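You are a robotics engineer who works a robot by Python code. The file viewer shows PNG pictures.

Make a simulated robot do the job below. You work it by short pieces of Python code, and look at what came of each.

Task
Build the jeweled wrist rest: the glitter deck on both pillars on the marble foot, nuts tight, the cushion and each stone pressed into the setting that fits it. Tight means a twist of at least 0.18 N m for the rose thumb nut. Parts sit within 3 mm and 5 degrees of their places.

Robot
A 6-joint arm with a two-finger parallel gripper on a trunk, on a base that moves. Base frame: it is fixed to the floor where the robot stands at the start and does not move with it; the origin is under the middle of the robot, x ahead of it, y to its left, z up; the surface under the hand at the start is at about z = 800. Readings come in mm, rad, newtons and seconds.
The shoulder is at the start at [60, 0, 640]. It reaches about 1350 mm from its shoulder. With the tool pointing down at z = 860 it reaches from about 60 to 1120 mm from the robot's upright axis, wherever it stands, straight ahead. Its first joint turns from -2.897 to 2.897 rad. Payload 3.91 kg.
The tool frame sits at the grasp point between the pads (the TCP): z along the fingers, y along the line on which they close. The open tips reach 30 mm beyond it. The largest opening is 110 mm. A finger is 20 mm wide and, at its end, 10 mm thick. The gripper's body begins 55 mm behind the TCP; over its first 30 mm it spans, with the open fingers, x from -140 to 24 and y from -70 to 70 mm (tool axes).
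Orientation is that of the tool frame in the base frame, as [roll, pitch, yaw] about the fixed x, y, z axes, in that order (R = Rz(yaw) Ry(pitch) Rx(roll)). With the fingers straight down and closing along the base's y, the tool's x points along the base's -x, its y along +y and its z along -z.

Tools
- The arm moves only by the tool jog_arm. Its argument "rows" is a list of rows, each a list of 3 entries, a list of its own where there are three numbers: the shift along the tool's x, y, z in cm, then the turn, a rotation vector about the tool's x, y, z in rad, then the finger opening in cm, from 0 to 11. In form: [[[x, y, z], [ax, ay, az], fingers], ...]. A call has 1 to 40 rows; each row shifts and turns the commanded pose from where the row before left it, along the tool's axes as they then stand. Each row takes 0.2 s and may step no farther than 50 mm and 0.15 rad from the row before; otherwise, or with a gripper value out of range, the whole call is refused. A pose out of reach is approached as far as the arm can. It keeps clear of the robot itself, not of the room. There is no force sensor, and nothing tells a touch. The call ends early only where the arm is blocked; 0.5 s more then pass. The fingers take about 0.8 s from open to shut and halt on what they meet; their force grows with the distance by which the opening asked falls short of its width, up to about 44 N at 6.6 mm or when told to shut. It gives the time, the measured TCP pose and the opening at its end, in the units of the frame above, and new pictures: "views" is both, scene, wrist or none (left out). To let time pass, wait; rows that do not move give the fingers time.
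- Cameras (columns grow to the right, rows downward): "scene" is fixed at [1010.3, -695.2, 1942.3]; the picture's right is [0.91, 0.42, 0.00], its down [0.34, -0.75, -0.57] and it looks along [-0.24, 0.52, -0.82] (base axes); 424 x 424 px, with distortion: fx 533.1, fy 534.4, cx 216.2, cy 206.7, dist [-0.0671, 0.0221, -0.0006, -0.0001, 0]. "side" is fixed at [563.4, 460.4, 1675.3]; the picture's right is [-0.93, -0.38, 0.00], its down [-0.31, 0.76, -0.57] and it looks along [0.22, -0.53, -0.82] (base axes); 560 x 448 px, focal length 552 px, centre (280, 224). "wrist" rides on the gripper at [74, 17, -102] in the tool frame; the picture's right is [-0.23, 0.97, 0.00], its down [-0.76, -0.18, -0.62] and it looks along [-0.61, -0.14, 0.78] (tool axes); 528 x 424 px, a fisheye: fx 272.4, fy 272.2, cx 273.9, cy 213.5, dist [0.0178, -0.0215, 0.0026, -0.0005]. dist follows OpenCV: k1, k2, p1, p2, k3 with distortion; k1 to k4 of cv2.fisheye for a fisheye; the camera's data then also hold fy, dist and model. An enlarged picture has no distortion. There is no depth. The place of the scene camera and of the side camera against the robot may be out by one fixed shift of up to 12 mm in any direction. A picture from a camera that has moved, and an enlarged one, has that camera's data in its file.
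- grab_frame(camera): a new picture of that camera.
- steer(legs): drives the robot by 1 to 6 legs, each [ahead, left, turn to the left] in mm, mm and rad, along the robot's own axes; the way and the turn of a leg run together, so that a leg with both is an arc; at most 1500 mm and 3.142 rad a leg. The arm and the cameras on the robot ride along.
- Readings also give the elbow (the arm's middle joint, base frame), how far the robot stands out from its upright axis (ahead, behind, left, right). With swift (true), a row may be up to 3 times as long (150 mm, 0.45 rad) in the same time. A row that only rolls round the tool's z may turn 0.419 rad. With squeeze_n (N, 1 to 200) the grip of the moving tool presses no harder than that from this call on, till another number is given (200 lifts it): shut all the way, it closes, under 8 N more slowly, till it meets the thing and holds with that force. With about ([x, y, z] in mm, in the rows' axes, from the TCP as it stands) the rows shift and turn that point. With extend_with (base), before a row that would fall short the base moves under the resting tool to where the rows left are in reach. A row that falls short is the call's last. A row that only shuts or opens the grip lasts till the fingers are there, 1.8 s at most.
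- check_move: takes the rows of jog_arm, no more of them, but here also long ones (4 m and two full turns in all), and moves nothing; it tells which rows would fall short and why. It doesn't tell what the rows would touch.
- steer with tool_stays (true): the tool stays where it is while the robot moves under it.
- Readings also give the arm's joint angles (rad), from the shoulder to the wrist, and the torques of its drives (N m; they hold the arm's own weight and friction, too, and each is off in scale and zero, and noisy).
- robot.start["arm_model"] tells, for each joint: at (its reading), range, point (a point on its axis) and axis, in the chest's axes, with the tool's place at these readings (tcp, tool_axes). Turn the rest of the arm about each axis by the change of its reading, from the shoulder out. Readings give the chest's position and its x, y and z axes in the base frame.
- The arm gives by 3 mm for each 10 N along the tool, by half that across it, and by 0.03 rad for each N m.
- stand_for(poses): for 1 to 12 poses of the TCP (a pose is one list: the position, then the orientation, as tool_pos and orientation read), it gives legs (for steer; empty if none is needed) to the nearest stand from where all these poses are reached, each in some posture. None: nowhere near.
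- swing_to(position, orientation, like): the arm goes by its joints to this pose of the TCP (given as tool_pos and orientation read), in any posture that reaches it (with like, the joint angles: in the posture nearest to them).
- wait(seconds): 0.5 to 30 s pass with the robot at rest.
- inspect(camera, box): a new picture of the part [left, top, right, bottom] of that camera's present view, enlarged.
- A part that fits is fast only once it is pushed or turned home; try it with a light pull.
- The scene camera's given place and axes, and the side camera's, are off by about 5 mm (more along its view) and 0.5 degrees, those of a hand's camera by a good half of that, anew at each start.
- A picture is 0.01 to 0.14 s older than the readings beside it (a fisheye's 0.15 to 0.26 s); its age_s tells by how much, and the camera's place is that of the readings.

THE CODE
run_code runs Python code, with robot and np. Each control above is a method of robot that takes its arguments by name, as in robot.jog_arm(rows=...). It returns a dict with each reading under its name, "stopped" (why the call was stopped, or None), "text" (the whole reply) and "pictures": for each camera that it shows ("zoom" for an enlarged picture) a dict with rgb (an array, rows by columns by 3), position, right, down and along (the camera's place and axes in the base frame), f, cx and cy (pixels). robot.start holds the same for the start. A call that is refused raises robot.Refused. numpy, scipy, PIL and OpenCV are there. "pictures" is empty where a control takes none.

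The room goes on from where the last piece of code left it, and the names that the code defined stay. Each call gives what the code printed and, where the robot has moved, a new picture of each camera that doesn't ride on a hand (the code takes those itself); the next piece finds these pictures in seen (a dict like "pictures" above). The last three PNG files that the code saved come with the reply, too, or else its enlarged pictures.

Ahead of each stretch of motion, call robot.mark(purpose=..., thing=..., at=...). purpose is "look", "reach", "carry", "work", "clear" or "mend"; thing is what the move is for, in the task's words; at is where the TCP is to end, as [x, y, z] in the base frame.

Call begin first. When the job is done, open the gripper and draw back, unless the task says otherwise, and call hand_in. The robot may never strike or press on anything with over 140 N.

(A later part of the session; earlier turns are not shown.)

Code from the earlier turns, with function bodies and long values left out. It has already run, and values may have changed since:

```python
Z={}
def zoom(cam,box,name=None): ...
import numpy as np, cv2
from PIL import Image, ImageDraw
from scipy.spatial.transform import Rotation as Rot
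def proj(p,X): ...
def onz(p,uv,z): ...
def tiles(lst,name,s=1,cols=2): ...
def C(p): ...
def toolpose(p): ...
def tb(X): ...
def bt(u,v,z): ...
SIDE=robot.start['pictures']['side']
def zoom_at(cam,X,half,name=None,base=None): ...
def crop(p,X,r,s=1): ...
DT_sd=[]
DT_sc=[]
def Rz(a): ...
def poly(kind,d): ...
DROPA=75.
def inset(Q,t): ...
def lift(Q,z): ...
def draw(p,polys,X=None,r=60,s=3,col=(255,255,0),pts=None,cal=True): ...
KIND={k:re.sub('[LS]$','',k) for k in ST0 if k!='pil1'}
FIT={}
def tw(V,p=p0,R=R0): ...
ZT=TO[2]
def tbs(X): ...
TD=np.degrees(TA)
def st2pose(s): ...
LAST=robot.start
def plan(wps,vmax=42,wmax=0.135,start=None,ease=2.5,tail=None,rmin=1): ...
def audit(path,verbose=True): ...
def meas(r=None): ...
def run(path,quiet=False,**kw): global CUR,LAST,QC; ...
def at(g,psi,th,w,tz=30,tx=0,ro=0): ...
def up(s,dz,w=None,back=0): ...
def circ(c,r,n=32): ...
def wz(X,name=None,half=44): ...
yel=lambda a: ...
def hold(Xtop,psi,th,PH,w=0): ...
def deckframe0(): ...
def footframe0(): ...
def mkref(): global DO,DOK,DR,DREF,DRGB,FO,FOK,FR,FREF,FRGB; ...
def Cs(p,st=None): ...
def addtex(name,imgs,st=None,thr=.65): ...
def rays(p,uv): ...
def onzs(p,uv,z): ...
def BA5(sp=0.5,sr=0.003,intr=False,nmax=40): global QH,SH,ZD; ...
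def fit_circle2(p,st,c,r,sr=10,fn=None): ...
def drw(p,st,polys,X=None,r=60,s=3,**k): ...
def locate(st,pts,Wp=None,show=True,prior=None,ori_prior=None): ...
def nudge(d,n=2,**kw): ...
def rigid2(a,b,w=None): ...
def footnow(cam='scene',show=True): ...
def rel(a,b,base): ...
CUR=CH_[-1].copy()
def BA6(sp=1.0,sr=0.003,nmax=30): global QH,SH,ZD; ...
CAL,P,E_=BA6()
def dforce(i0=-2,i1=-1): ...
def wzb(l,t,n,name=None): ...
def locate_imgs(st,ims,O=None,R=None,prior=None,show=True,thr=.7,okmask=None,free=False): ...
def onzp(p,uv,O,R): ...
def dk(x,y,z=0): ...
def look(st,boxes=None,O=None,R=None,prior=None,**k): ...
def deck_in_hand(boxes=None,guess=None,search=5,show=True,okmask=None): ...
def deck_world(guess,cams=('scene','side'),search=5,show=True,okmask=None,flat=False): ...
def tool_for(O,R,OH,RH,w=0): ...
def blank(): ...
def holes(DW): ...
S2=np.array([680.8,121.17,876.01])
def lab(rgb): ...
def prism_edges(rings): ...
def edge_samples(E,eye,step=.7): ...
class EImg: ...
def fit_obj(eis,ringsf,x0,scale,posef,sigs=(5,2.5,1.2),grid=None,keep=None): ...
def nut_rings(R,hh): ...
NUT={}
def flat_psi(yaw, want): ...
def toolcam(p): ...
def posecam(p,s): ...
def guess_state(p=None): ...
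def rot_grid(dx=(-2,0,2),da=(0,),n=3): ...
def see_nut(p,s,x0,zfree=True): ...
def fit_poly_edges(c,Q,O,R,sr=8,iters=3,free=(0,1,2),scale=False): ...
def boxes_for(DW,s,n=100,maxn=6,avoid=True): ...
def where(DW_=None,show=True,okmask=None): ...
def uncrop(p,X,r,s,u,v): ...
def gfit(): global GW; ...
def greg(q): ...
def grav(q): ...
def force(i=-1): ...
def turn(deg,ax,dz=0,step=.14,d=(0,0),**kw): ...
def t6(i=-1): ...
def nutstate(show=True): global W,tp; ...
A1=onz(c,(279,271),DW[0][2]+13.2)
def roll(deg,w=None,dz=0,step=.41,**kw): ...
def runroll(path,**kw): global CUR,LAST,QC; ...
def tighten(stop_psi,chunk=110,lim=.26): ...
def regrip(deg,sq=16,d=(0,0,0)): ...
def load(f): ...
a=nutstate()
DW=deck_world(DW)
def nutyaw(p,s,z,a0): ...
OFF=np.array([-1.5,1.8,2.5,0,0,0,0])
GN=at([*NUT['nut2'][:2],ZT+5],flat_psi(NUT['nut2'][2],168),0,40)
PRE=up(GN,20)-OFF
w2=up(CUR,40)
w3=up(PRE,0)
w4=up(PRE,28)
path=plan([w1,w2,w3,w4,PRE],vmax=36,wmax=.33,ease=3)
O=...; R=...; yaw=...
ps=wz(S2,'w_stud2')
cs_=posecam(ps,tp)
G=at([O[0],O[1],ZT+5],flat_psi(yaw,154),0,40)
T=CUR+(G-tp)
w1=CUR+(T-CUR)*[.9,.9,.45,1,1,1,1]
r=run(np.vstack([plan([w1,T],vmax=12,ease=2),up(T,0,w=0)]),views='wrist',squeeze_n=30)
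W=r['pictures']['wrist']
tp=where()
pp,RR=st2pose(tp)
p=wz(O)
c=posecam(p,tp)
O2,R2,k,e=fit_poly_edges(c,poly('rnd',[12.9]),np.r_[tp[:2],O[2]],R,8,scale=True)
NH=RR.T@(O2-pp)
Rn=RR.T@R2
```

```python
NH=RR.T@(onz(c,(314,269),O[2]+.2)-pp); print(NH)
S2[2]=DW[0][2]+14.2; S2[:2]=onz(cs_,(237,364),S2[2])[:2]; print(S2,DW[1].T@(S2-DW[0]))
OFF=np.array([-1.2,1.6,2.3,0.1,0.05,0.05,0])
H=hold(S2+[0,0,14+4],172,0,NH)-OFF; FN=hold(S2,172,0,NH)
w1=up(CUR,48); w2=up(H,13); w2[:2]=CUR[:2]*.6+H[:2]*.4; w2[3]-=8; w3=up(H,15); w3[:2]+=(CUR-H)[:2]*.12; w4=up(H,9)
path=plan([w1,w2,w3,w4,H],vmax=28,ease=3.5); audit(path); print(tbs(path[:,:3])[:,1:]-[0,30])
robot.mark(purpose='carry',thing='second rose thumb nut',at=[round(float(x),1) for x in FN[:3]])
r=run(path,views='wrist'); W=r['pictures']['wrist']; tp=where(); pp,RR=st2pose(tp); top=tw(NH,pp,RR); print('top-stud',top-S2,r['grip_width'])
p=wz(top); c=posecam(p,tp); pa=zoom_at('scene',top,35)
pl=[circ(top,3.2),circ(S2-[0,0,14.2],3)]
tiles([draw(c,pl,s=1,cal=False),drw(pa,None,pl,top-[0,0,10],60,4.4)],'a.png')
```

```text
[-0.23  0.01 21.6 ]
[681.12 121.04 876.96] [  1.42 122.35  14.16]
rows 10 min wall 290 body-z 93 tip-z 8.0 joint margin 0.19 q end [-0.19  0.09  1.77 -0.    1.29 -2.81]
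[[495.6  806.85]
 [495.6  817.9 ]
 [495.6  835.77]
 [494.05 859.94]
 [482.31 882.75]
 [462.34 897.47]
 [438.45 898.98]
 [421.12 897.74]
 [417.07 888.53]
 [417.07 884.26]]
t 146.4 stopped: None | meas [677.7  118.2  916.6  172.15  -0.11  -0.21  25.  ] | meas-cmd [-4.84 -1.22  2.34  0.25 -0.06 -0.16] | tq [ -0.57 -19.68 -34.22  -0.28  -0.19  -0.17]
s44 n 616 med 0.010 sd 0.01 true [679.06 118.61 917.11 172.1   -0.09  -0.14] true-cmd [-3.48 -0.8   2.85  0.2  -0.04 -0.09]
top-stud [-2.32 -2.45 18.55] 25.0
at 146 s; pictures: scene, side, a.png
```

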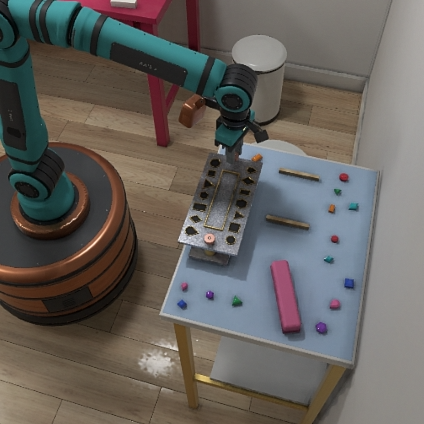

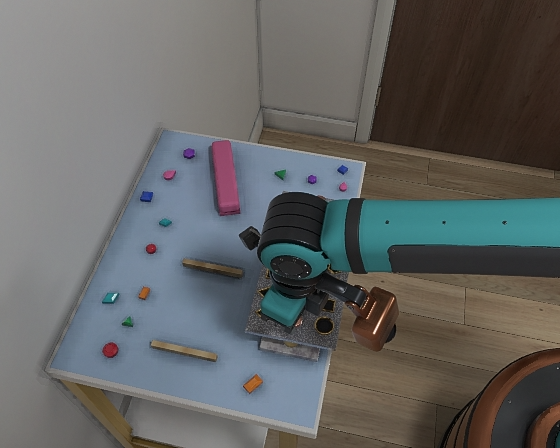

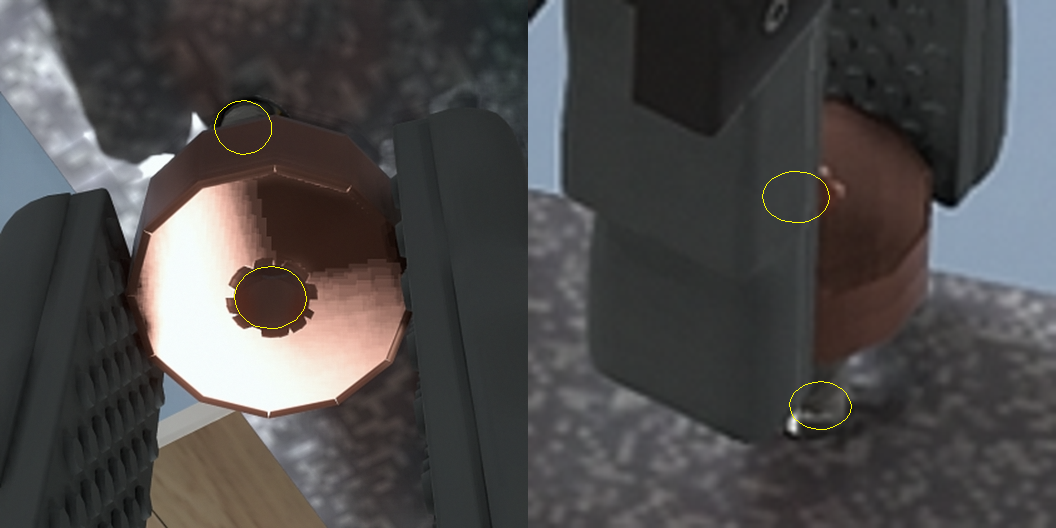

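```python
def nuterr():
    global W,tp
    W=robot.grab_frame(camera='wrist')['pictures']['wrist']; tp=where(show=False); e=tw(NH,*st2pose(tp))-S2; print('top-stud',e,'F',force(),'true-cmd',(tp-CUR)[:3]); return e
a=CUR.copy(); a[:3]+=[2.0,2.1,-1.0]; run([a,up(a,-2.0)],quiet=True); e=nuterr()
if np.linalg.norm(e[:2])>.9:
    nudge([*(-e[:2]*.7),-0.5],1,quiet=True); e=nuterr()
if np.linalg.norm(e[:2])<1.1:
    nudge([*(-e[:2]*.5),-(e[2]-5.5)],4,quiet=True); e=nuterr()
blank()
```

```text
top-stud [ 0.03  0.3  16.85] F [ 0.78 -0.29 -0.  ] true-cmd [-3.13 -0.14  4.15]
top-stud [ 2.09  1.27 11.17] F [ 6.38  0.51 17.48] true-cmd [-1.1   0.96  9.82]
at 148 s; pictures: scene, side, a.png
```

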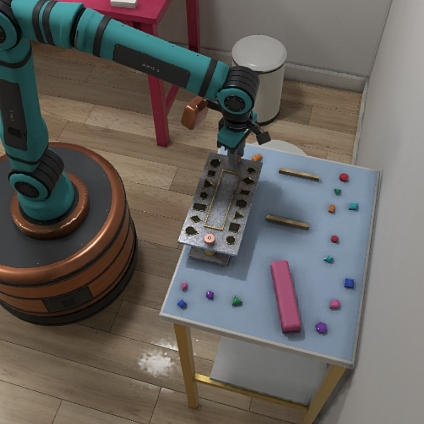

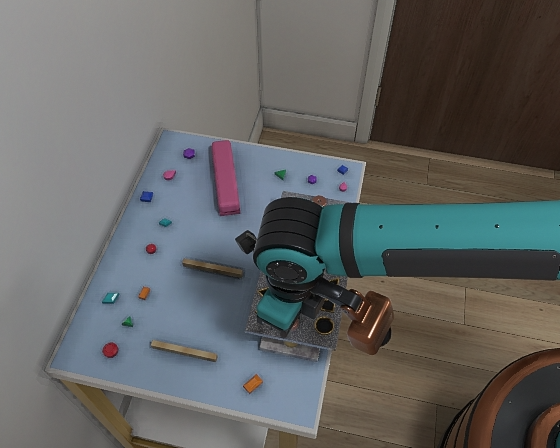

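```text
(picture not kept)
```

```python
pp,RR=st2pose(tp); top=tw(NH,pp,RR); p=wz(top); c=posecam(p,tp); pa=zoom_at('scene',top,35); pb=zoom_at('side',top,37)
pl=[circ(top,3.2),circ(S2-[0,0,14.2],3)]+[lift(poly('rnd',[12.9]),0)@(RR@Rn).T+top]
tiles([draw(c,pl,s=1,cal=False),drw(pa,None,pl[:2],top-[0,0,10],60,4.4),drw(pb,None,pl[:2],top-[0,0,10],80,3.3)],'a.png',cols=3); print(tp,LAST['grip_width']); DW2=deck_world(DW)
```

```text
[683.43 122.32 909.73 172.11   0.04  -0.09   0.  ] 25.4
deck world: n [1015, 52] med 0.032 O [700.43   0.23 862.73] normal(deg) [ 0.01 -0.03] yaw 9.70
at 148 s; pictures: a.png
```

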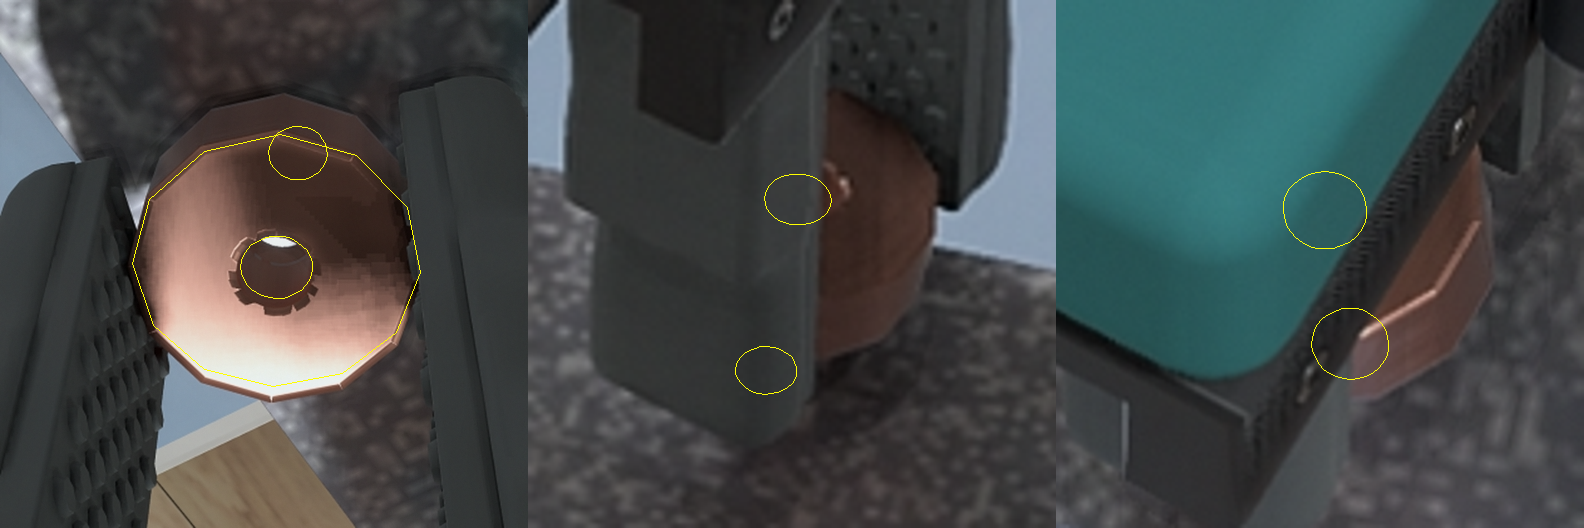

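```python
robot.mark(purpose='mend',thing='second rose thumb nut',at=[round(float(x),1) for x in FN[:3]])
a=CUR.copy(); a[:3]+=[-0.8,-0.5,3.0]; b=a.copy(); b[:3]+=[-0.9,-0.6,0.8]
run([a,b,b],quiet=True,squeeze_n=10); e=nuterr()
def nutpic():
    pp,RR=st2pose(tp); top=tw(NH,pp,RR); p=wz(top); return draw(posecam(p,tp),[circ(top,3.2),lift(poly('rnd',[12.9]),0)@(RR@Rn).T+top],s=.8,cal=False)
i1=nutpic(); nudge([*(-e[:2]*.5),-3.5],3,quiet=True); e=nuterr(); tiles([i1,nutpic()],'a.png')
```

```text
top-stud [0.91 0.06 6.36] F [ 2.07  0.94 -0.15] true-cmd [-0.58  0.89  1.21]
top-stud [ 0.49 -0.05  6.31] F [ 6.   -0.88  2.1 ] true-cmd [-0.63  0.84  4.67]
at 150 s; pictures: scene, side, a.png
```

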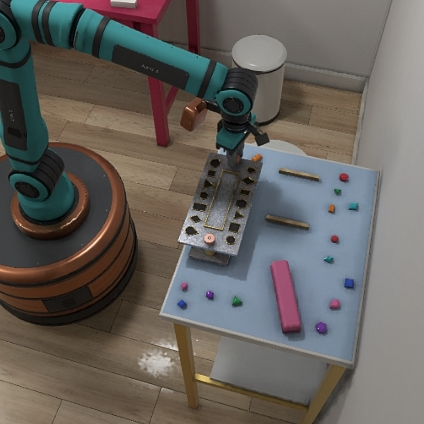

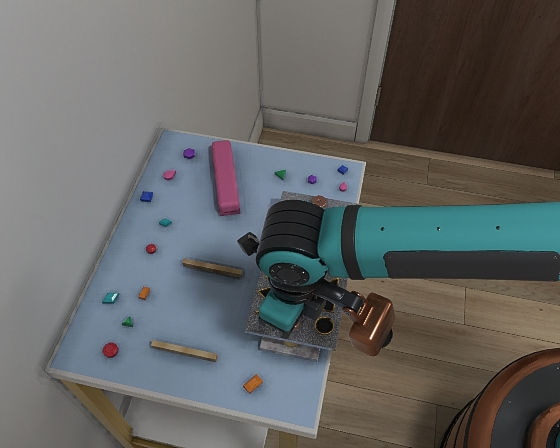

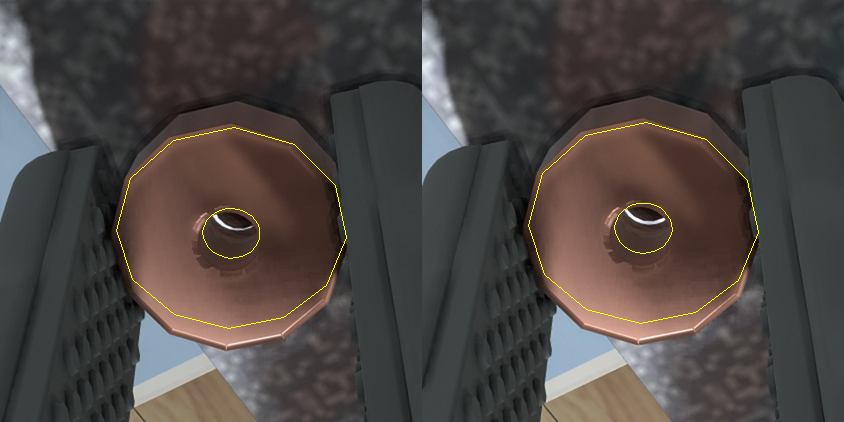

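```python
def nut_in_hand(p,x0):
    e=EImg(toolcam(p)); F=np.diag([1,-1,-1.])
    posef=lambda x:(np.array(x[:3]),Rot.from_rotvec([0,x[4],0]).as_matrix()@F@Rz(x[3]))
    rings=lambda x:[lift(poly('rnd',[12.95]),-9.7),lift(poly('rnd',[12.95]),-.5),lift(poly('rnd',[12.45]),0)]
    keep=lambda c,X:np.abs(X[:,1])<10.5
    x,sc=fit_obj([e],rings,x0,[.5,.3,1,.04,.05],posef,sigs=(5,2.5,1.2),keep=keep)
    O,R=posef(x); return x,sc,O,R,draw(e.c,[V@R.T+O for V in rings(x)],s=1,cal=False)
p=wz(tw(NH,*st2pose(tp))); yaw0=np.arctan2(*(np.diag([1,-1,-1.])@Rn)[[1,0],0])
res_=[nut_in_hand(p,[dx,0,z,yaw0,t]) for t,z,dx in ((-.25,17,2),(-.2,19,1),(-.32,16,3),(-.25,18,0))]
for o in res_: print(o[0],np.degrees(o[0][4]),o[1])
x,sc,O,R,im=max(res_,key=lambda o:o[1]); pp,RR=st2pose(tp); print('top-stud',tw(O,pp,RR)-S2,'bottom-stud',tw(O-14*R[:,2],pp,RR)-S2,RR@R[:,2])
tiles([im,crop(zoom_at('scene',S2,35),S2,60,4.4),crop(zoom_at('side',S2,37),S2,80,3.3)],'a.png',cols=3)
```

```text
[ 2.44  0.43 15.86  0.8  -0.25] -14.500224738820519 1.1726908908856677
[ 2.38  0.4  15.96  0.8  -0.25] -14.494460939201513 1.1745183178680139
[ 2.31  0.32 16.18  0.79 -0.26] -14.830636271899044 1.2194389005582573
[ 2.42  0.43 15.86  0.8  -0.25] -14.34729385739518 1.1723551013422884
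top-stud [ 2.94 -0.68 11.74] bottom-stud [-0.55 -0.25 -1.81] [ 0.25 -0.03  0.97]
at 150 s; pictures: a.png
```

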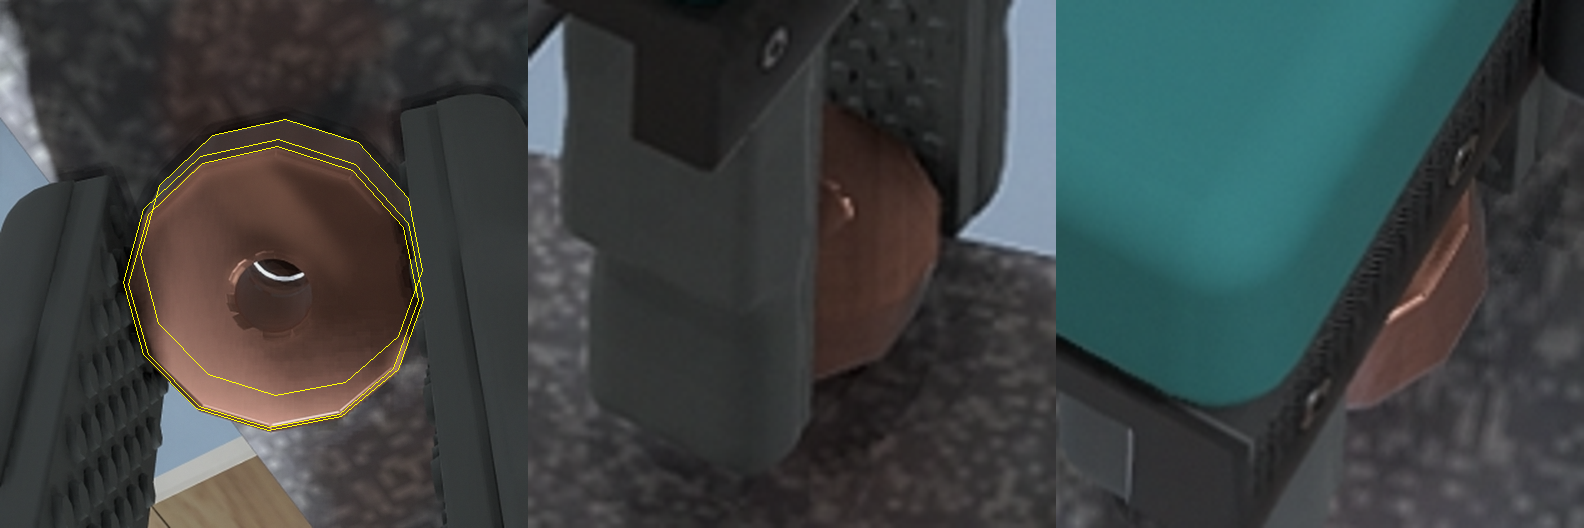

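```python
NB=O-14*R[:,2]; NB[1]=0.1; NT=O.copy(); OFF=np.array([-1.1,1.0,2.3,0,0,0,0]); psi=CUR[3]; path=[CUR.copy()]
c0=tw(NB,*st2pose(CUR)); c1=S2+[0,0,-0.8]-OFF[:3]; print(c1-c0)
for u in (.2,.5,.8,1):
    path.append(hold(c0+(c1-c0)*min(1,u*2),psi,CUR[4]+(14.7-CUR[4])*u,NB))
r=run(path,squeeze_n=28,views='wrist'); W=r['pictures']['wrist']; tp=where(); pp,RR=st2pose(tp)
x,sc,O,R,im=nut_in_hand(wz(tw(NT,pp,RR)),x); print(x,np.degrees(x[4]),'top-stud',tw(O,pp,RR)-S2,'bottom-stud',tw(O-14*R[:,2],pp,RR)-S2,RR@R[:,2],'F',force())
tiles([im],'a.png',cols=1)
```

```text
[ 1.15 -0.25  3.37]
t 151.6 stopped: None | meas [672.9  121.6  905.9  172.15  14.67   0.15  25.1 ] | meas-cmd [-3.09  0.57  2.97  0.25 -0.03  0.15] | tq [ -0.26 -16.61 -35.26  -0.41  -0.67  -0.29]
s49 n 399 med 0.014 sd 0.02 true [674.36 121.55 905.69 172.02  14.29   0.31] true-cmd [-1.62  0.52  2.75  0.12 -0.41  0.31]
[ 2.66  0.45 15.31  0.78 -0.23] -13.284766151963911 top-stud [-0.52 -0.74 14.54] bottom-stud [-0.26 -0.7   0.55] [-0.02 -0.    1.  ] F [-0.2  -0.02 -0.31]
at 152 s; pictures: scene, side, a.png
```

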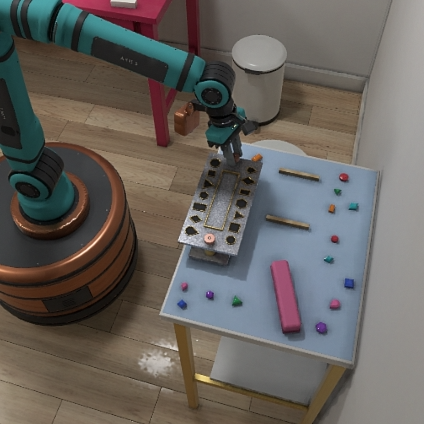

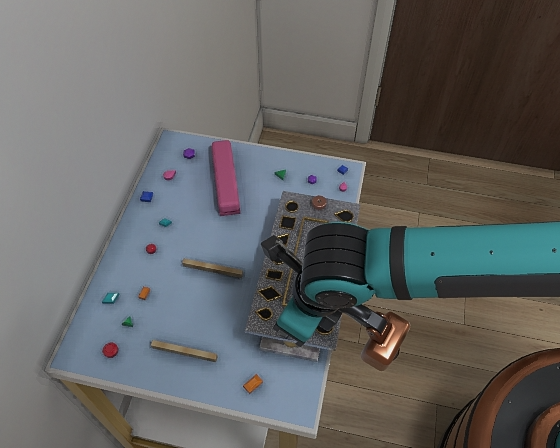

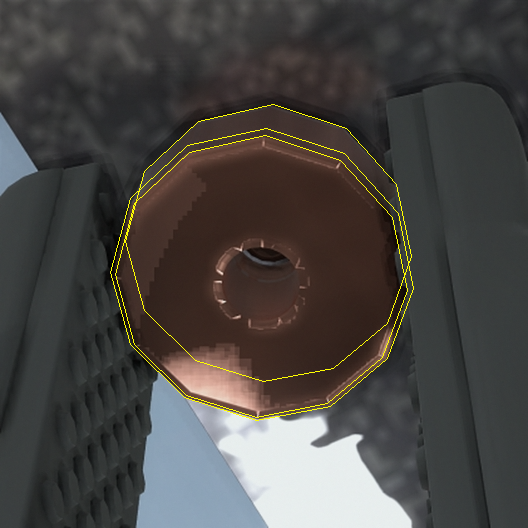

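```python
robot.mark(purpose='carry',thing='second rose thumb nut',at=[round(float(x),1) for x in FN[:3]])
NB=np.array([-0.95,0.1,29.5])
for i,d in enumerate(([0.2,0.2,-2.0],[0,0,-2.2],[0,0,-3],[0,0,-2.5])):
    r=nudge(d,1,quiet=True,views='wrist'); W=r['pictures']['wrist']; tp=where(show=False); F=force(); print('bottom-stud',tw(NB,*st2pose(tp))-S2,'F',F,(tp-CUR)[:3])
    if F[2]>3: break
pp,RR=st2pose(tp); x,sc,O,R,im=nut_in_hand(wz(tw(NT,pp,RR)),x); print(x,np.degrees(x[4]),'top-stud',tw(O,pp,RR)-S2); tiles([im],'a.png',.8,cols=1)
```

```text
bottom-stud [-0.53 -0.02 -0.37] F [ 0.16 -0.38  0.4 ] [-2.05  0.75  4.45]
bottom-stud [-0.5   0.   -2.87] F [-0.53  0.47  0.32] [-2.02  0.77  4.15]
bottom-stud [-0.35  0.14 -5.22] F [ 0.43 -4.18  1.22] [-1.91  0.96  4.79]
bottom-stud [ 0.03  0.22 -6.37] F [ 3.3  -3.28  3.31] [-1.52  1.06  6.14]
[ 2.57  0.43 15.46  0.79 -0.23] -13.262945180389078 top-stud [-0.17 -0.08  8.11]
at 154 s; pictures: scene, side, a.png
```

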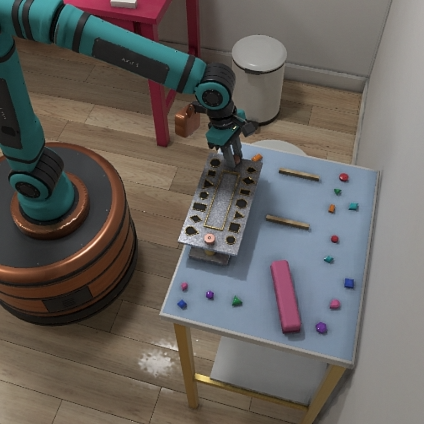

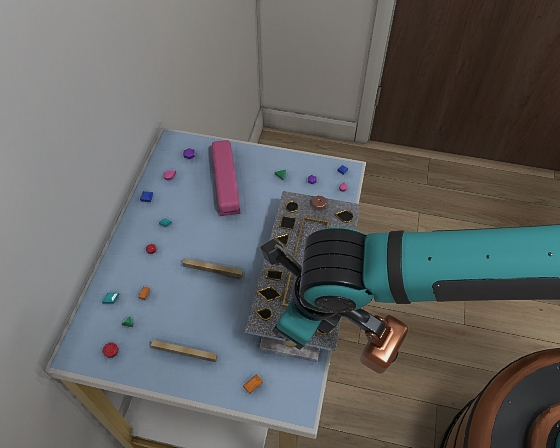

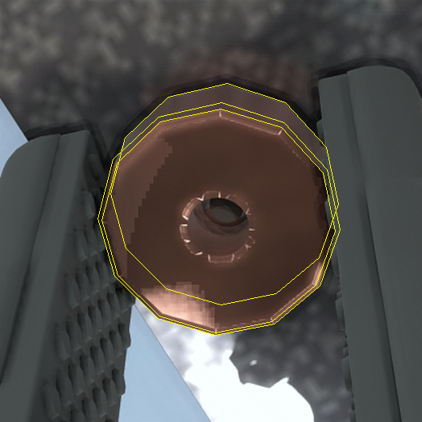

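```python
OFF=np.array([-1.3,1.0,2.6,0,0,0,0])
a=up(CUR,0,w=36); T=at([S2[0],S2[1],DW[0][2]+7.5],173,0,36)-OFF
r=run(np.vstack([a,plan([T],start=a,wmax=.1,ease=1.5)]),views='wrist'); W=r['pictures']['wrist']; tp=where(); pp,RR=st2pose(tp)
p=wz(S2); c=posecam(p,tp)
tiles([draw(c,[circ(S2+[0,0,z],1) for z in (0,3,6,9)],s=1,cal=False),crop(zoom_at('scene',S2,35),S2,60,4.4)],'a.png')
```

```text
t 155.5 stopped: None | meas [680.7  121.   902.6  173.18  -0.17   0.09  35.9 ] | meas-cmd [-1.72  0.96  4.94  0.18 -0.17  0.09] | tq [ -0.63 -19.46 -34.38  -0.37   0.03  -0.25]
s54 n 404 med 0.014 sd 0.02 true [680.78 120.46 901.88 173.09  -0.01   0.16] true-cmd [-1.64  0.42  4.21  0.09 -0.01  0.16]
at 155 s; pictures: scene, side, a.png
```

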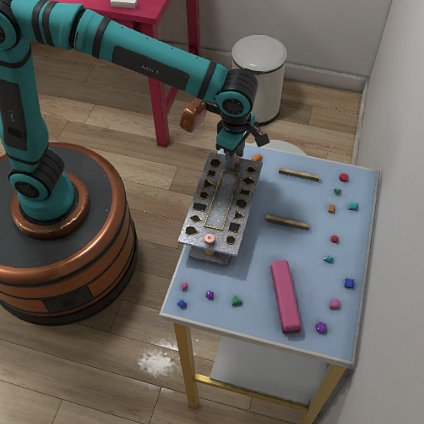

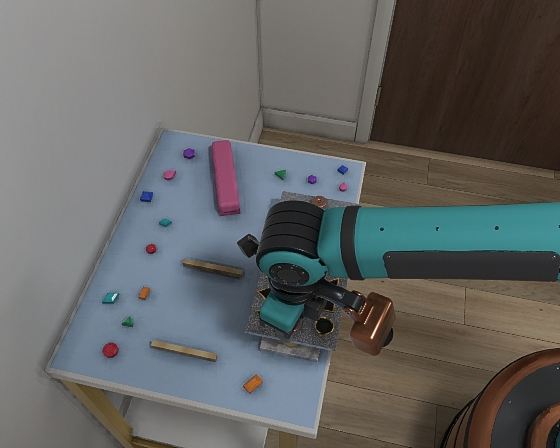

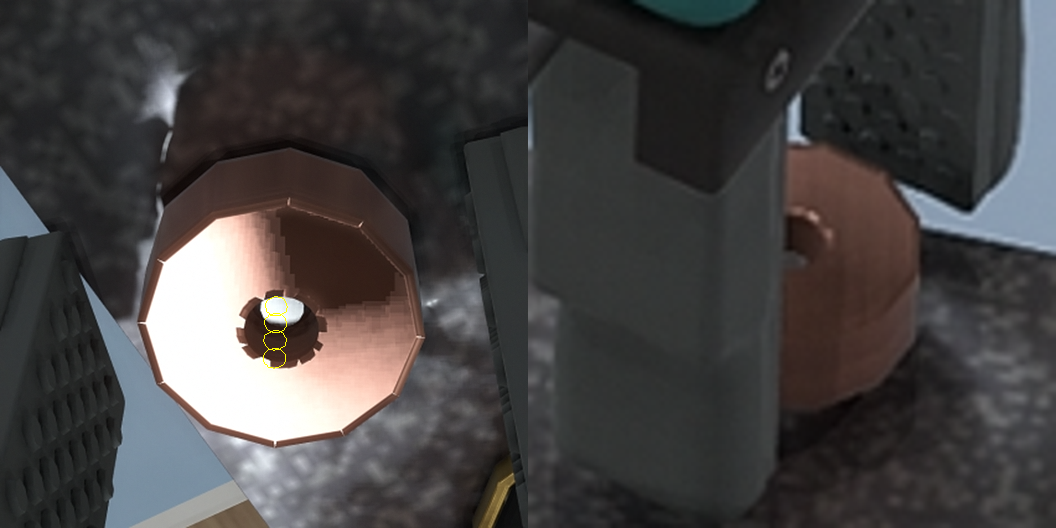

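```python
S2[1]=120.5; NH=np.array([0,0,21.]); A1=S2.copy()
robot.mark(purpose='work',thing='second rose thumb nut',at=[round(float(x),1) for x in FN[:3]])
def holepic():
    global W
    W=robot.grab_frame(camera='wrist')['pictures']['wrist']; p=wz(tw([0,0,21],*toolpose(W))); return np.array(Image.fromarray(p['rgb']).crop((170,180,370,380)).resize((320,320),Image.BICUBIC))
a=up(CUR,-1.2); b=up(a,0,w=0); c=up(b,-0.8)
run([a,b,c],quiet=True,squeeze_n=22); ims=[holepic()]
for k in range(4):
    if k: regrip(326,sq=22,d=(*np.clip(force()[:2]*.03,-.2,.2),-0.8))
    runroll(roll(-326,step=.41)); print(k,'psi %.0f t6 %.2f w %.1f z %.1f F'%(CUR[3],t6(),LAST['grip_width'],meas()[2]),force()); ims.append(holepic())
    if t6()>.2: break
tiles(ims,'a.png',cols=5); DW=deck_world(DW)
```

```text
0 psi -153 t6 -0.05 w 25.0 z 899.4 F [-6.23  2.71 -0.4 ]
1 psi -153 t6 0.06 w 24.3 z 896.0 F [ 4.96  1.22 -1.4 ]
2 psi -153 t6 0.08 w 23.3 z 895.2 F [ 0.43 -0.18 -1.99]
3 psi -153 t6 0.02 w 24.7 z 894.8 F [ 1.63  2.12 -4.12]
deck world: n [976, 93] med 0.033 O [700.02   0.98 862.75] normal(deg) [ 0.   -0.03] yaw 9.80
at 186 s; pictures: scene, side, a.png
```

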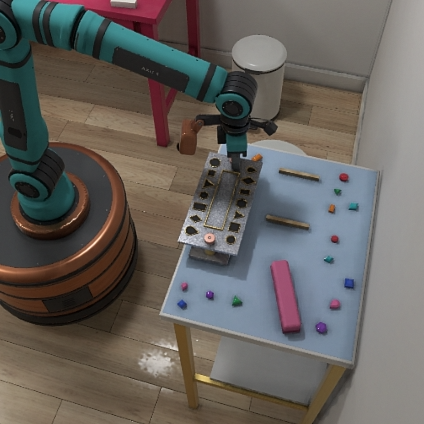

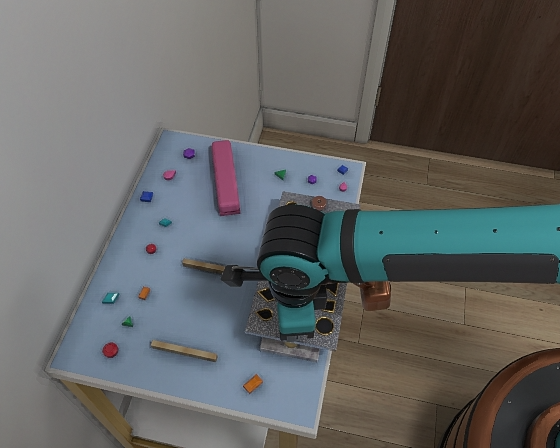

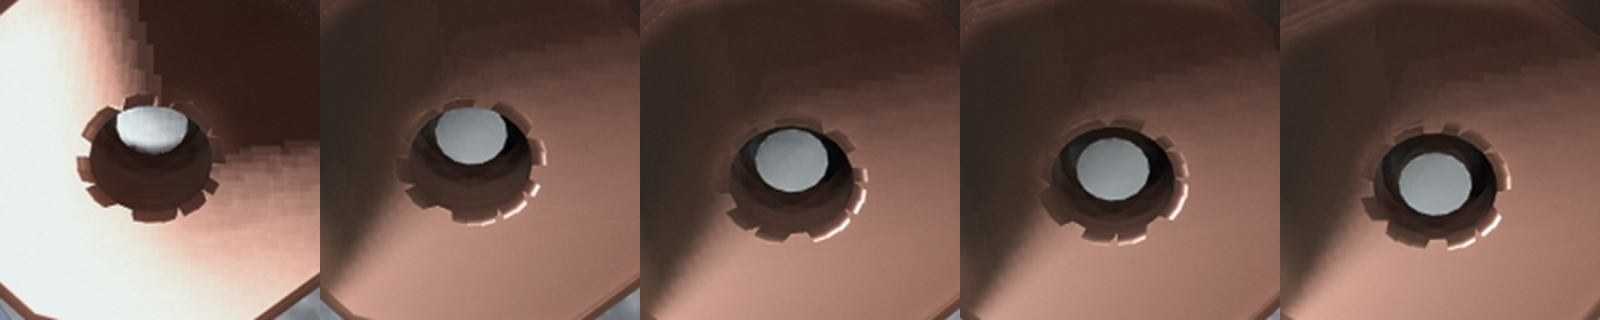

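```python
regrip(326,sq=36,d=(0,0.3,-0.9)); ims=[holepic()]
runroll(roll(-150,step=.38)); print('psi %.0f t6 %.2f w %.1f'%(CUR[3],t6(),LAST['grip_width']),force())
while CUR[3]>-150 and t6()<.34:
    d=22 if t6()<.13 else 8
    runroll(roll(-min(d,CUR[3]+153),step=.2)); print('psi %.0f t6 %.2f lag %.2f w %.1f F'%(CUR[3],t6(),meas()[3]-CUR[3],LAST['grip_width']),force())
ims.append(holepic()); tiles(ims,'a.png',cols=2); DW=deck_world(DW)
```

```text
psi 23 t6 0.11 w 24.9 [-4.95 -5.37 -2.49]
psi 1 t6 0.02 lag 0.24 w 24.2 F [-1.61 -5.02 -2.3 ]
psi -21 t6 0.34 lag 1.03 w 23.5 F [-0.79 -1.85 -2.36]
deck world: n [957, 95] med 0.036 O [700.04   1.22 862.72] normal(deg) [-0.02 -0.  ] yaw 9.75
at 195 s; pictures: scene, side, a.png
```

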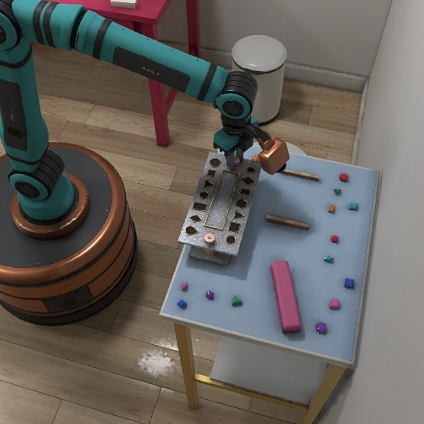

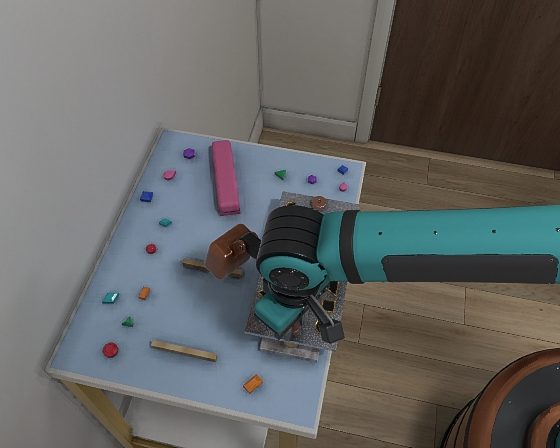

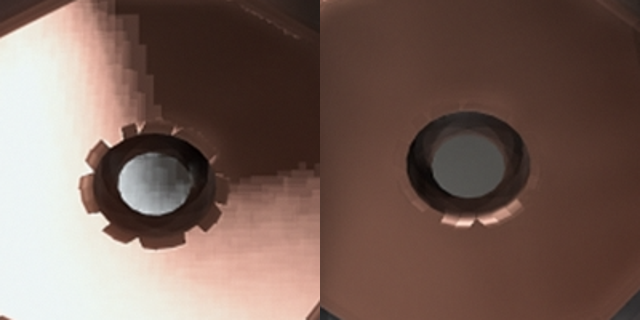

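```python
runroll(roll(-5,step=.05)); print('psi %.0f t6 %.2f lag %.2f w %.1f F'%(CUR[3],t6(),meas()[3]-CUR[3],LAST['grip_width']),force())
W=robot.grab_frame(camera='wrist')['pictures']['wrist']; DW=deck_world(DW); tp=where(); blank()
```

```text
psi -26 t6 0.30 lag 1.16 w 23.6 F [-4.24  3.02 -2.56]
deck world: n [936, 90] med 0.036 O [700.01   1.23 862.73] normal(deg) [-0.02 -0.  ] yaw 9.76
s55 n 270 med 0.019 sd 0.01 true [680.68 121.45 894.42 -24.07  -0.06   0.12] true-cmd [-1.71  0.99  2.06  1.93 -0.06  0.12]
at 196 s; pictures: scene, side, a.png
```

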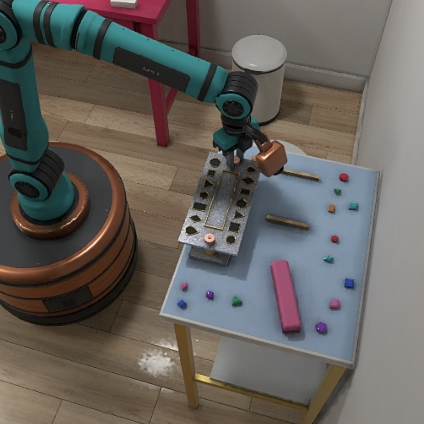

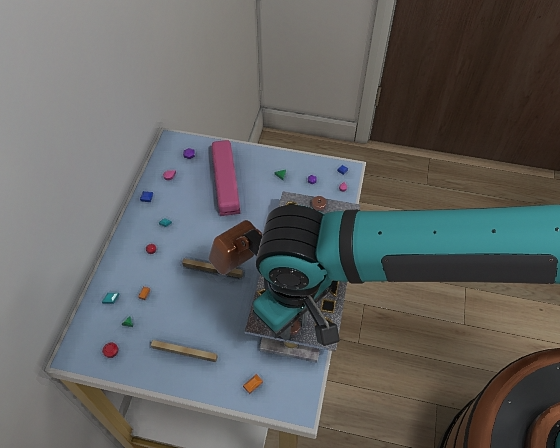

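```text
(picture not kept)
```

```python
def srings(kind,d,hg,ht,ins): Q=poly(kind,d); return [lift(Q,0),lift(Q,hg),lift(inset(Q,ins),ht)]
I0={'hexL':([12.9],18.2),'dropL':([10.6,17.3],230.8),'sqL':([10.1],5.3),'rhoS':([12,7.9],20.3),'rndS':([9.2],10.3),'rhoL':([16.3,11.1],47),'recS':([10.3,6.1],84.9),'triS':([11.3],32.8),'rndL':([12.6],1.5),'recL':([14,8.1],55),'triL':([14.6],-1),'hexS':([9.8],10.2),'sqS':([7.6],61.2),'dropS':([7.8,12.7],266.8)}
I0['hexL']=([12.9],138.2)
OLD_TO=np.array([681.96,-304.72,803.07]); a_=np.radians(9.29)
def old2new(xy):
    u=(xy-OLD_TO[:2])@[np.cos(a_),np.sin(a_)]; v=(xy-OLD_TO[:2])@[-np.sin(a_),np.cos(a_)]; return bt(u*433.94/432,v*543.95/541.3,ZT)[:2]
WV={'sqL':[('w1_sqL','s1')],'dropL':[('w1_dropL','s1')],'rhoL':[('w8_rhoL','s8')],'recS':[('w8_recS','s8')],'triS':[('w8_triS','s8')],'rndS':[('s4_d1','s4')],'rndL':[('s4_d4','s4')],'hexS':[('w0_near','s0')],'sqS':[('w0_near','s0')],'dropS':[('w0_near','s0')],'triL':[('w0_near','s0')]}
SF={}
def spose(x): return np.array([x[0],x[1],ZT]),Rz(x[2])
for k in KIND:
    eis=[EImg(C(Z['sd_'+k])),EImg(C(Z['sc_'+k]))]+[EImg(Cs(Z[a],b)) for a,b in WV.get(k,[]) if a[1]!='0']
    d,yaw=I0[k]; xy=old2new(FIT[k][:2]); rf=lambda x,k=k:srings(KIND[k],x[6:],x[3],x[4],x[5])
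    x=np.r_[xy,np.radians(yaw+TD),7,11.5,4.2,d]
    x,sc=fit_obj(eis,rf,x,[.4,.4,.03,0,0,0]+[0]*len(d),spose,sigs=(2.5,1.5),grid=rot_grid((-2,0,2),(-2,0,2)))
    x,sc=fit_obj(eis,rf,x,[.2,.2,.01,.3,.4,.3]+[.2]*len(d),spose,sigs=(1.5,1.0,0.99)); SF[k]=x
    print(k,x[:2],'yaw-table %.1f'%(np.degrees(x[2])-TD),'hg,ht,ins',x[3:6],'dims',x[6:],'%.2f'%sc,tb(np.r_[x[:2],0])[:2])
def spolys(k,x): O,R=spose(x); return [V@R.T+O for V in srings(KIND[k],x[6:],x[3],x[4],x[5])]
tiles([draw(Z['sd_'+k],spolys(k,SF[k]),np.r_[SF[k][:2],ZT+5],62,2.2) for k in KIND],'a.png',cols=5)
```

```text
hexL [1029.86 -188.73] yaw-table 137.7 hg,ht,ins [ 7.98 12.    4.39] dims [12.79] 1.56 [356.89  57.2 ]
dropL [1041.08 -120.77] yaw-table 230.6 hg,ht,ins [ 7.95  7.92 -0.01] dims [10.45 17.58] 1.70 [378.87 122.48]
sqL [1054.68  -56.53] yaw-table 5.7 hg,ht,ins [ 7.83 12.15  4.32] dims [10.25] 1.47 [402.6  183.71]
rhoS [990.63 -15.2 ] yaw-table 20.7 hg,ht,ins [ 7.93 12.23  2.65] dims [12.1   7.68] 1.20 [346.   234.77]
rndS [986.39  46.47] yaw-table 10.1 hg,ht,ins [ 7.52 11.71  3.48] dims [9.31] 1.57 [351.71 296.32]
rhoL [1001.    161.24] yaw-table 46.4 hg,ht,ins [ 8.26 11.74  3.51] dims [15.86 10.82] 1.17 [384.54 407.27]
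recS [951.36 130.84] yaw-table 85.0 hg,ht,ins [ 7.33 11.83  2.28] dims [10.49  5.98] 1.80 [330.67 385.22]
triS [948.58 189.77] yaw-table 33.7 hg,ht,ins [ 7.99 12.79  2.62] dims [10.86] 1.53 [337.38 443.84]
rndL [950.25 243.29] yaw-table 2.0 hg,ht,ins [ 7.69 11.7   4.78] dims [12.38] 1.52 [347.61 496.4 ]
recL [711.62 206.92] yaw-table 54.3 hg,ht,ins [ 7.74 12.29  3.12] dims [13.96  7.83] 1.95 [106.24 498.78]
triL [ 830.83 -208.55] yaw-table -0.8 hg,ht,ins [ 7.93 11.87  2.95] dims [14.22] 1.54 [157.26  69.56]
hexS [ 768.21 -219.5 ] yaw-table 9.5 hg,ht,ins [ 7.66 11.91  3.13] dims [9.66] 1.85 [93.69 68.8 ]
sqS [ 719.46 -267.39] yaw-table 61.6 hg,ht,ins [ 7.68 11.88  3.02] dims [7.65] 1.58 [37.89 29.35]
dropS [ 704.23 -223.26] yaw-table 267.0 hg,ht,ins [ 7.9  12.72  2.29] dims [ 7.69 13.07] 1.59 [29.94 75.35]
at 196 s; pictures: a.png
```

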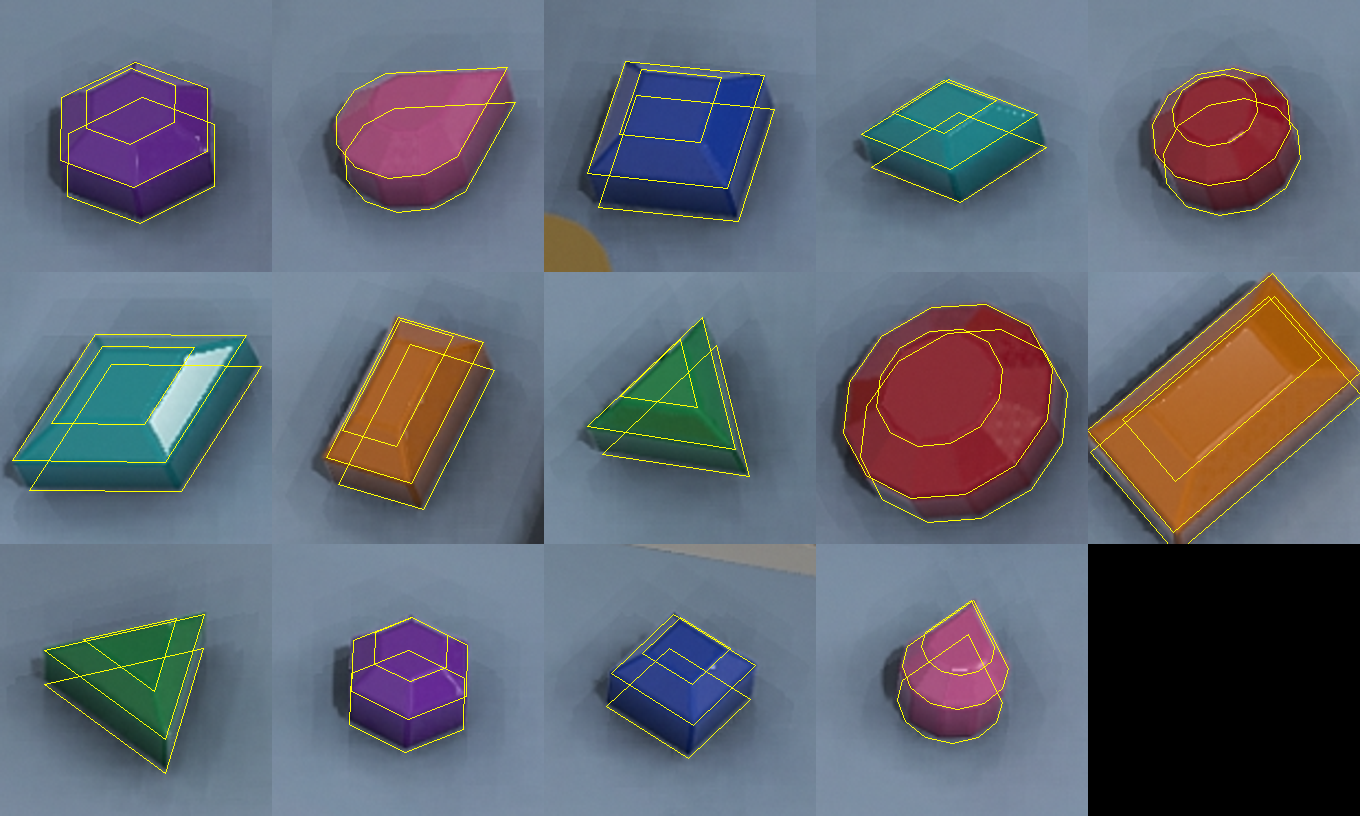

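```python
SET0={'rndL':(-47.7,107.4),'sqS':(-47.7,71.6),'triL':(-47.7,35.8),'hexS':(-47.7,0),'recL':(-47.7,-35.8),'rhoS':(-47.7,-71.6),'dropL':(-47.7-2.5,-107.4),
      'dropS':(47.7-1.8,107.4),'rhoL':(47.7,71.6),'recS':(47.7,35.8),'hexL':(47.7,0),'triS':(47.7,-35.8),'sqL':(47.7,-71.6),'rndS':(47.7,-107.4)}
def besttile(L,X):
    cs=[C(p) for p in L]; return min(cs,key=lambda c:np.abs(proj(c,X)[0]-np.array(c['rgb'].shape[1::-1])/2).max())
def brings(kind,d,off):
    Q=poly(kind,d); return [lift(inset(Q,-off),0),lift(inset(Q,-off),3),lift(inset(Q,-off+1.5),3.001)]
SETF={}; out=[]
for k,(x0,y0) in SET0.items():
    X=dk(x0,y0); eis=[EImg(besttile(DT_sd,X)),EImg(besttile(DT_sc,X))]; d=SF[k][6:]
    posef=lambda x:(dk(x[0],x[1]),DR@Rz(x[2]))
    def rf(x,k=k):
        global DROPA
        DROPA=x[3]; return brings(KIND[k],x[4:],2.85)
    x,sc=fit_obj(eis,rf,np.r_[x0,y0,0,75,d],[.4,.4,.01,3*(KIND[k]=='drop')]+[.2]*len(d),posef,sigs=(2,1.2,1.0)); SETF[k]=x
    print(k,x[:2],'yaw %.1f'%np.degrees(x[2]),'A %.1f'%x[3],'dims',x[4:],'stone',d,'%.2f'%sc)
    O,R=posef(x); out.append(draw(eis[0].c,[V@R.T+O for V in rf(x)],X,85,1.3,cal=False))
tiles(out,'a.png',cols=7)
```

```text
rndL [-47.91 108.05] yaw -0.2 A 75.0 dims [12.43] stone [12.38] 2.30
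sqS [-47.87  71.99] yaw 0.3 A 75.0 dims [7.74] stone [7.65] 2.38
triL [-47.81  36.01] yaw -0.1 A 75.0 dims [14.33] stone [14.22] 2.36
hexS [-47.86   0.03] yaw 0.1 A 75.0 dims [9.8] stone [9.66] 2.35
recL [-47.8  -35.98] yaw 0.0 A 75.0 dims [13.89  7.95] stone [13.96  7.83] 2.33
rhoS [-47.82 -71.95] yaw 0.0 A 75.0 dims [12.03  8.29] stone [12.1   7.68] 2.35
dropL [ -50.64 -107.93] yaw -0.1 A 75.5 dims [10.44 17.31] stone [10.45 17.58] 2.22
dropS [ 45.95 108.11] yaw -0.4 A 76.0 dims [ 7.93 13.09] stone [ 7.69 13.07] 2.20
rhoL [48.1  72.05] yaw -0.1 A 75.0 dims [15.85 10.95] stone [15.86 10.82] 2.33
recS [48.18 36.07] yaw 0.2 A 75.0 dims [10.58  6.06] stone [10.49  5.98] 2.34
hexL [48.22  0.09] yaw 0.3 A 75.0 dims [12.95] stone [12.79] 2.35
triS [ 48.29 -35.91] yaw -0.3 A 75.0 dims [10.89] stone [10.86] 2.30
sqL [ 48.31 -71.97] yaw 0.0 A 75.0 dims [10.22] stone [10.25] 2.35
rndS [  48.27 -107.91] yaw 0.6 A 75.0 dims [9.43] stone [9.31] 2.20
at 196 s; pictures: a.png
```

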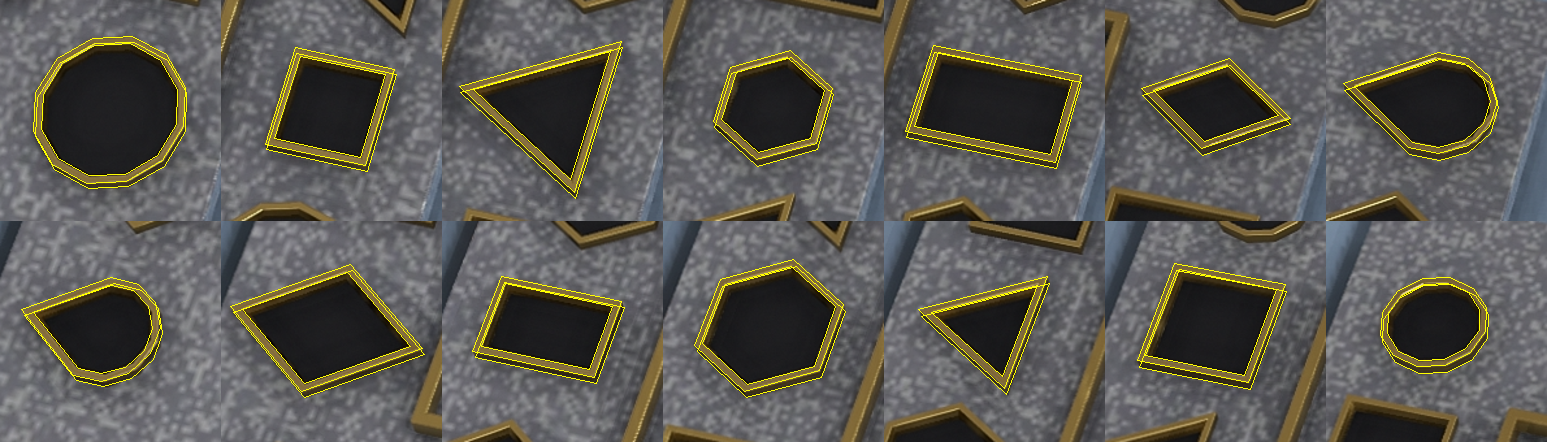

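```python
DROPA=75.5
DIM={k:np.array(SETF[k][4:])-.05 for k in KIND}; SET={k:np.array([SETF[k][0],SETF[k][1]]) for k in KIND}
for k in KIND:
    if KIND[k]!='drop': SET[k][0]=-47.84 if SET[k][0]<0 else 48.22
    SET[k][1]=36*round(SET[k][1]/36)+.05
Xc=onz(C(SIDE),(226,178),ZT+15)
ca=zoom('side',[180,135,280,220],'cu_sd'); cb=zoom('scene',[245,252,330,337],'cu_sc')
tiles([ca,cb],'a.png',1.5)
for uv in [(182,263),(243,272),(150,344),(216,355)]: print(tb(onz(C(SIDE),uv,ZT+12)))
```

```text
[284.18 316.5  810.79]
[172.74 310.11 810.79]
[285.95 474.54 810.79]
[175.44 468.66 810.79]
at 196 s; pictures: a.png
```

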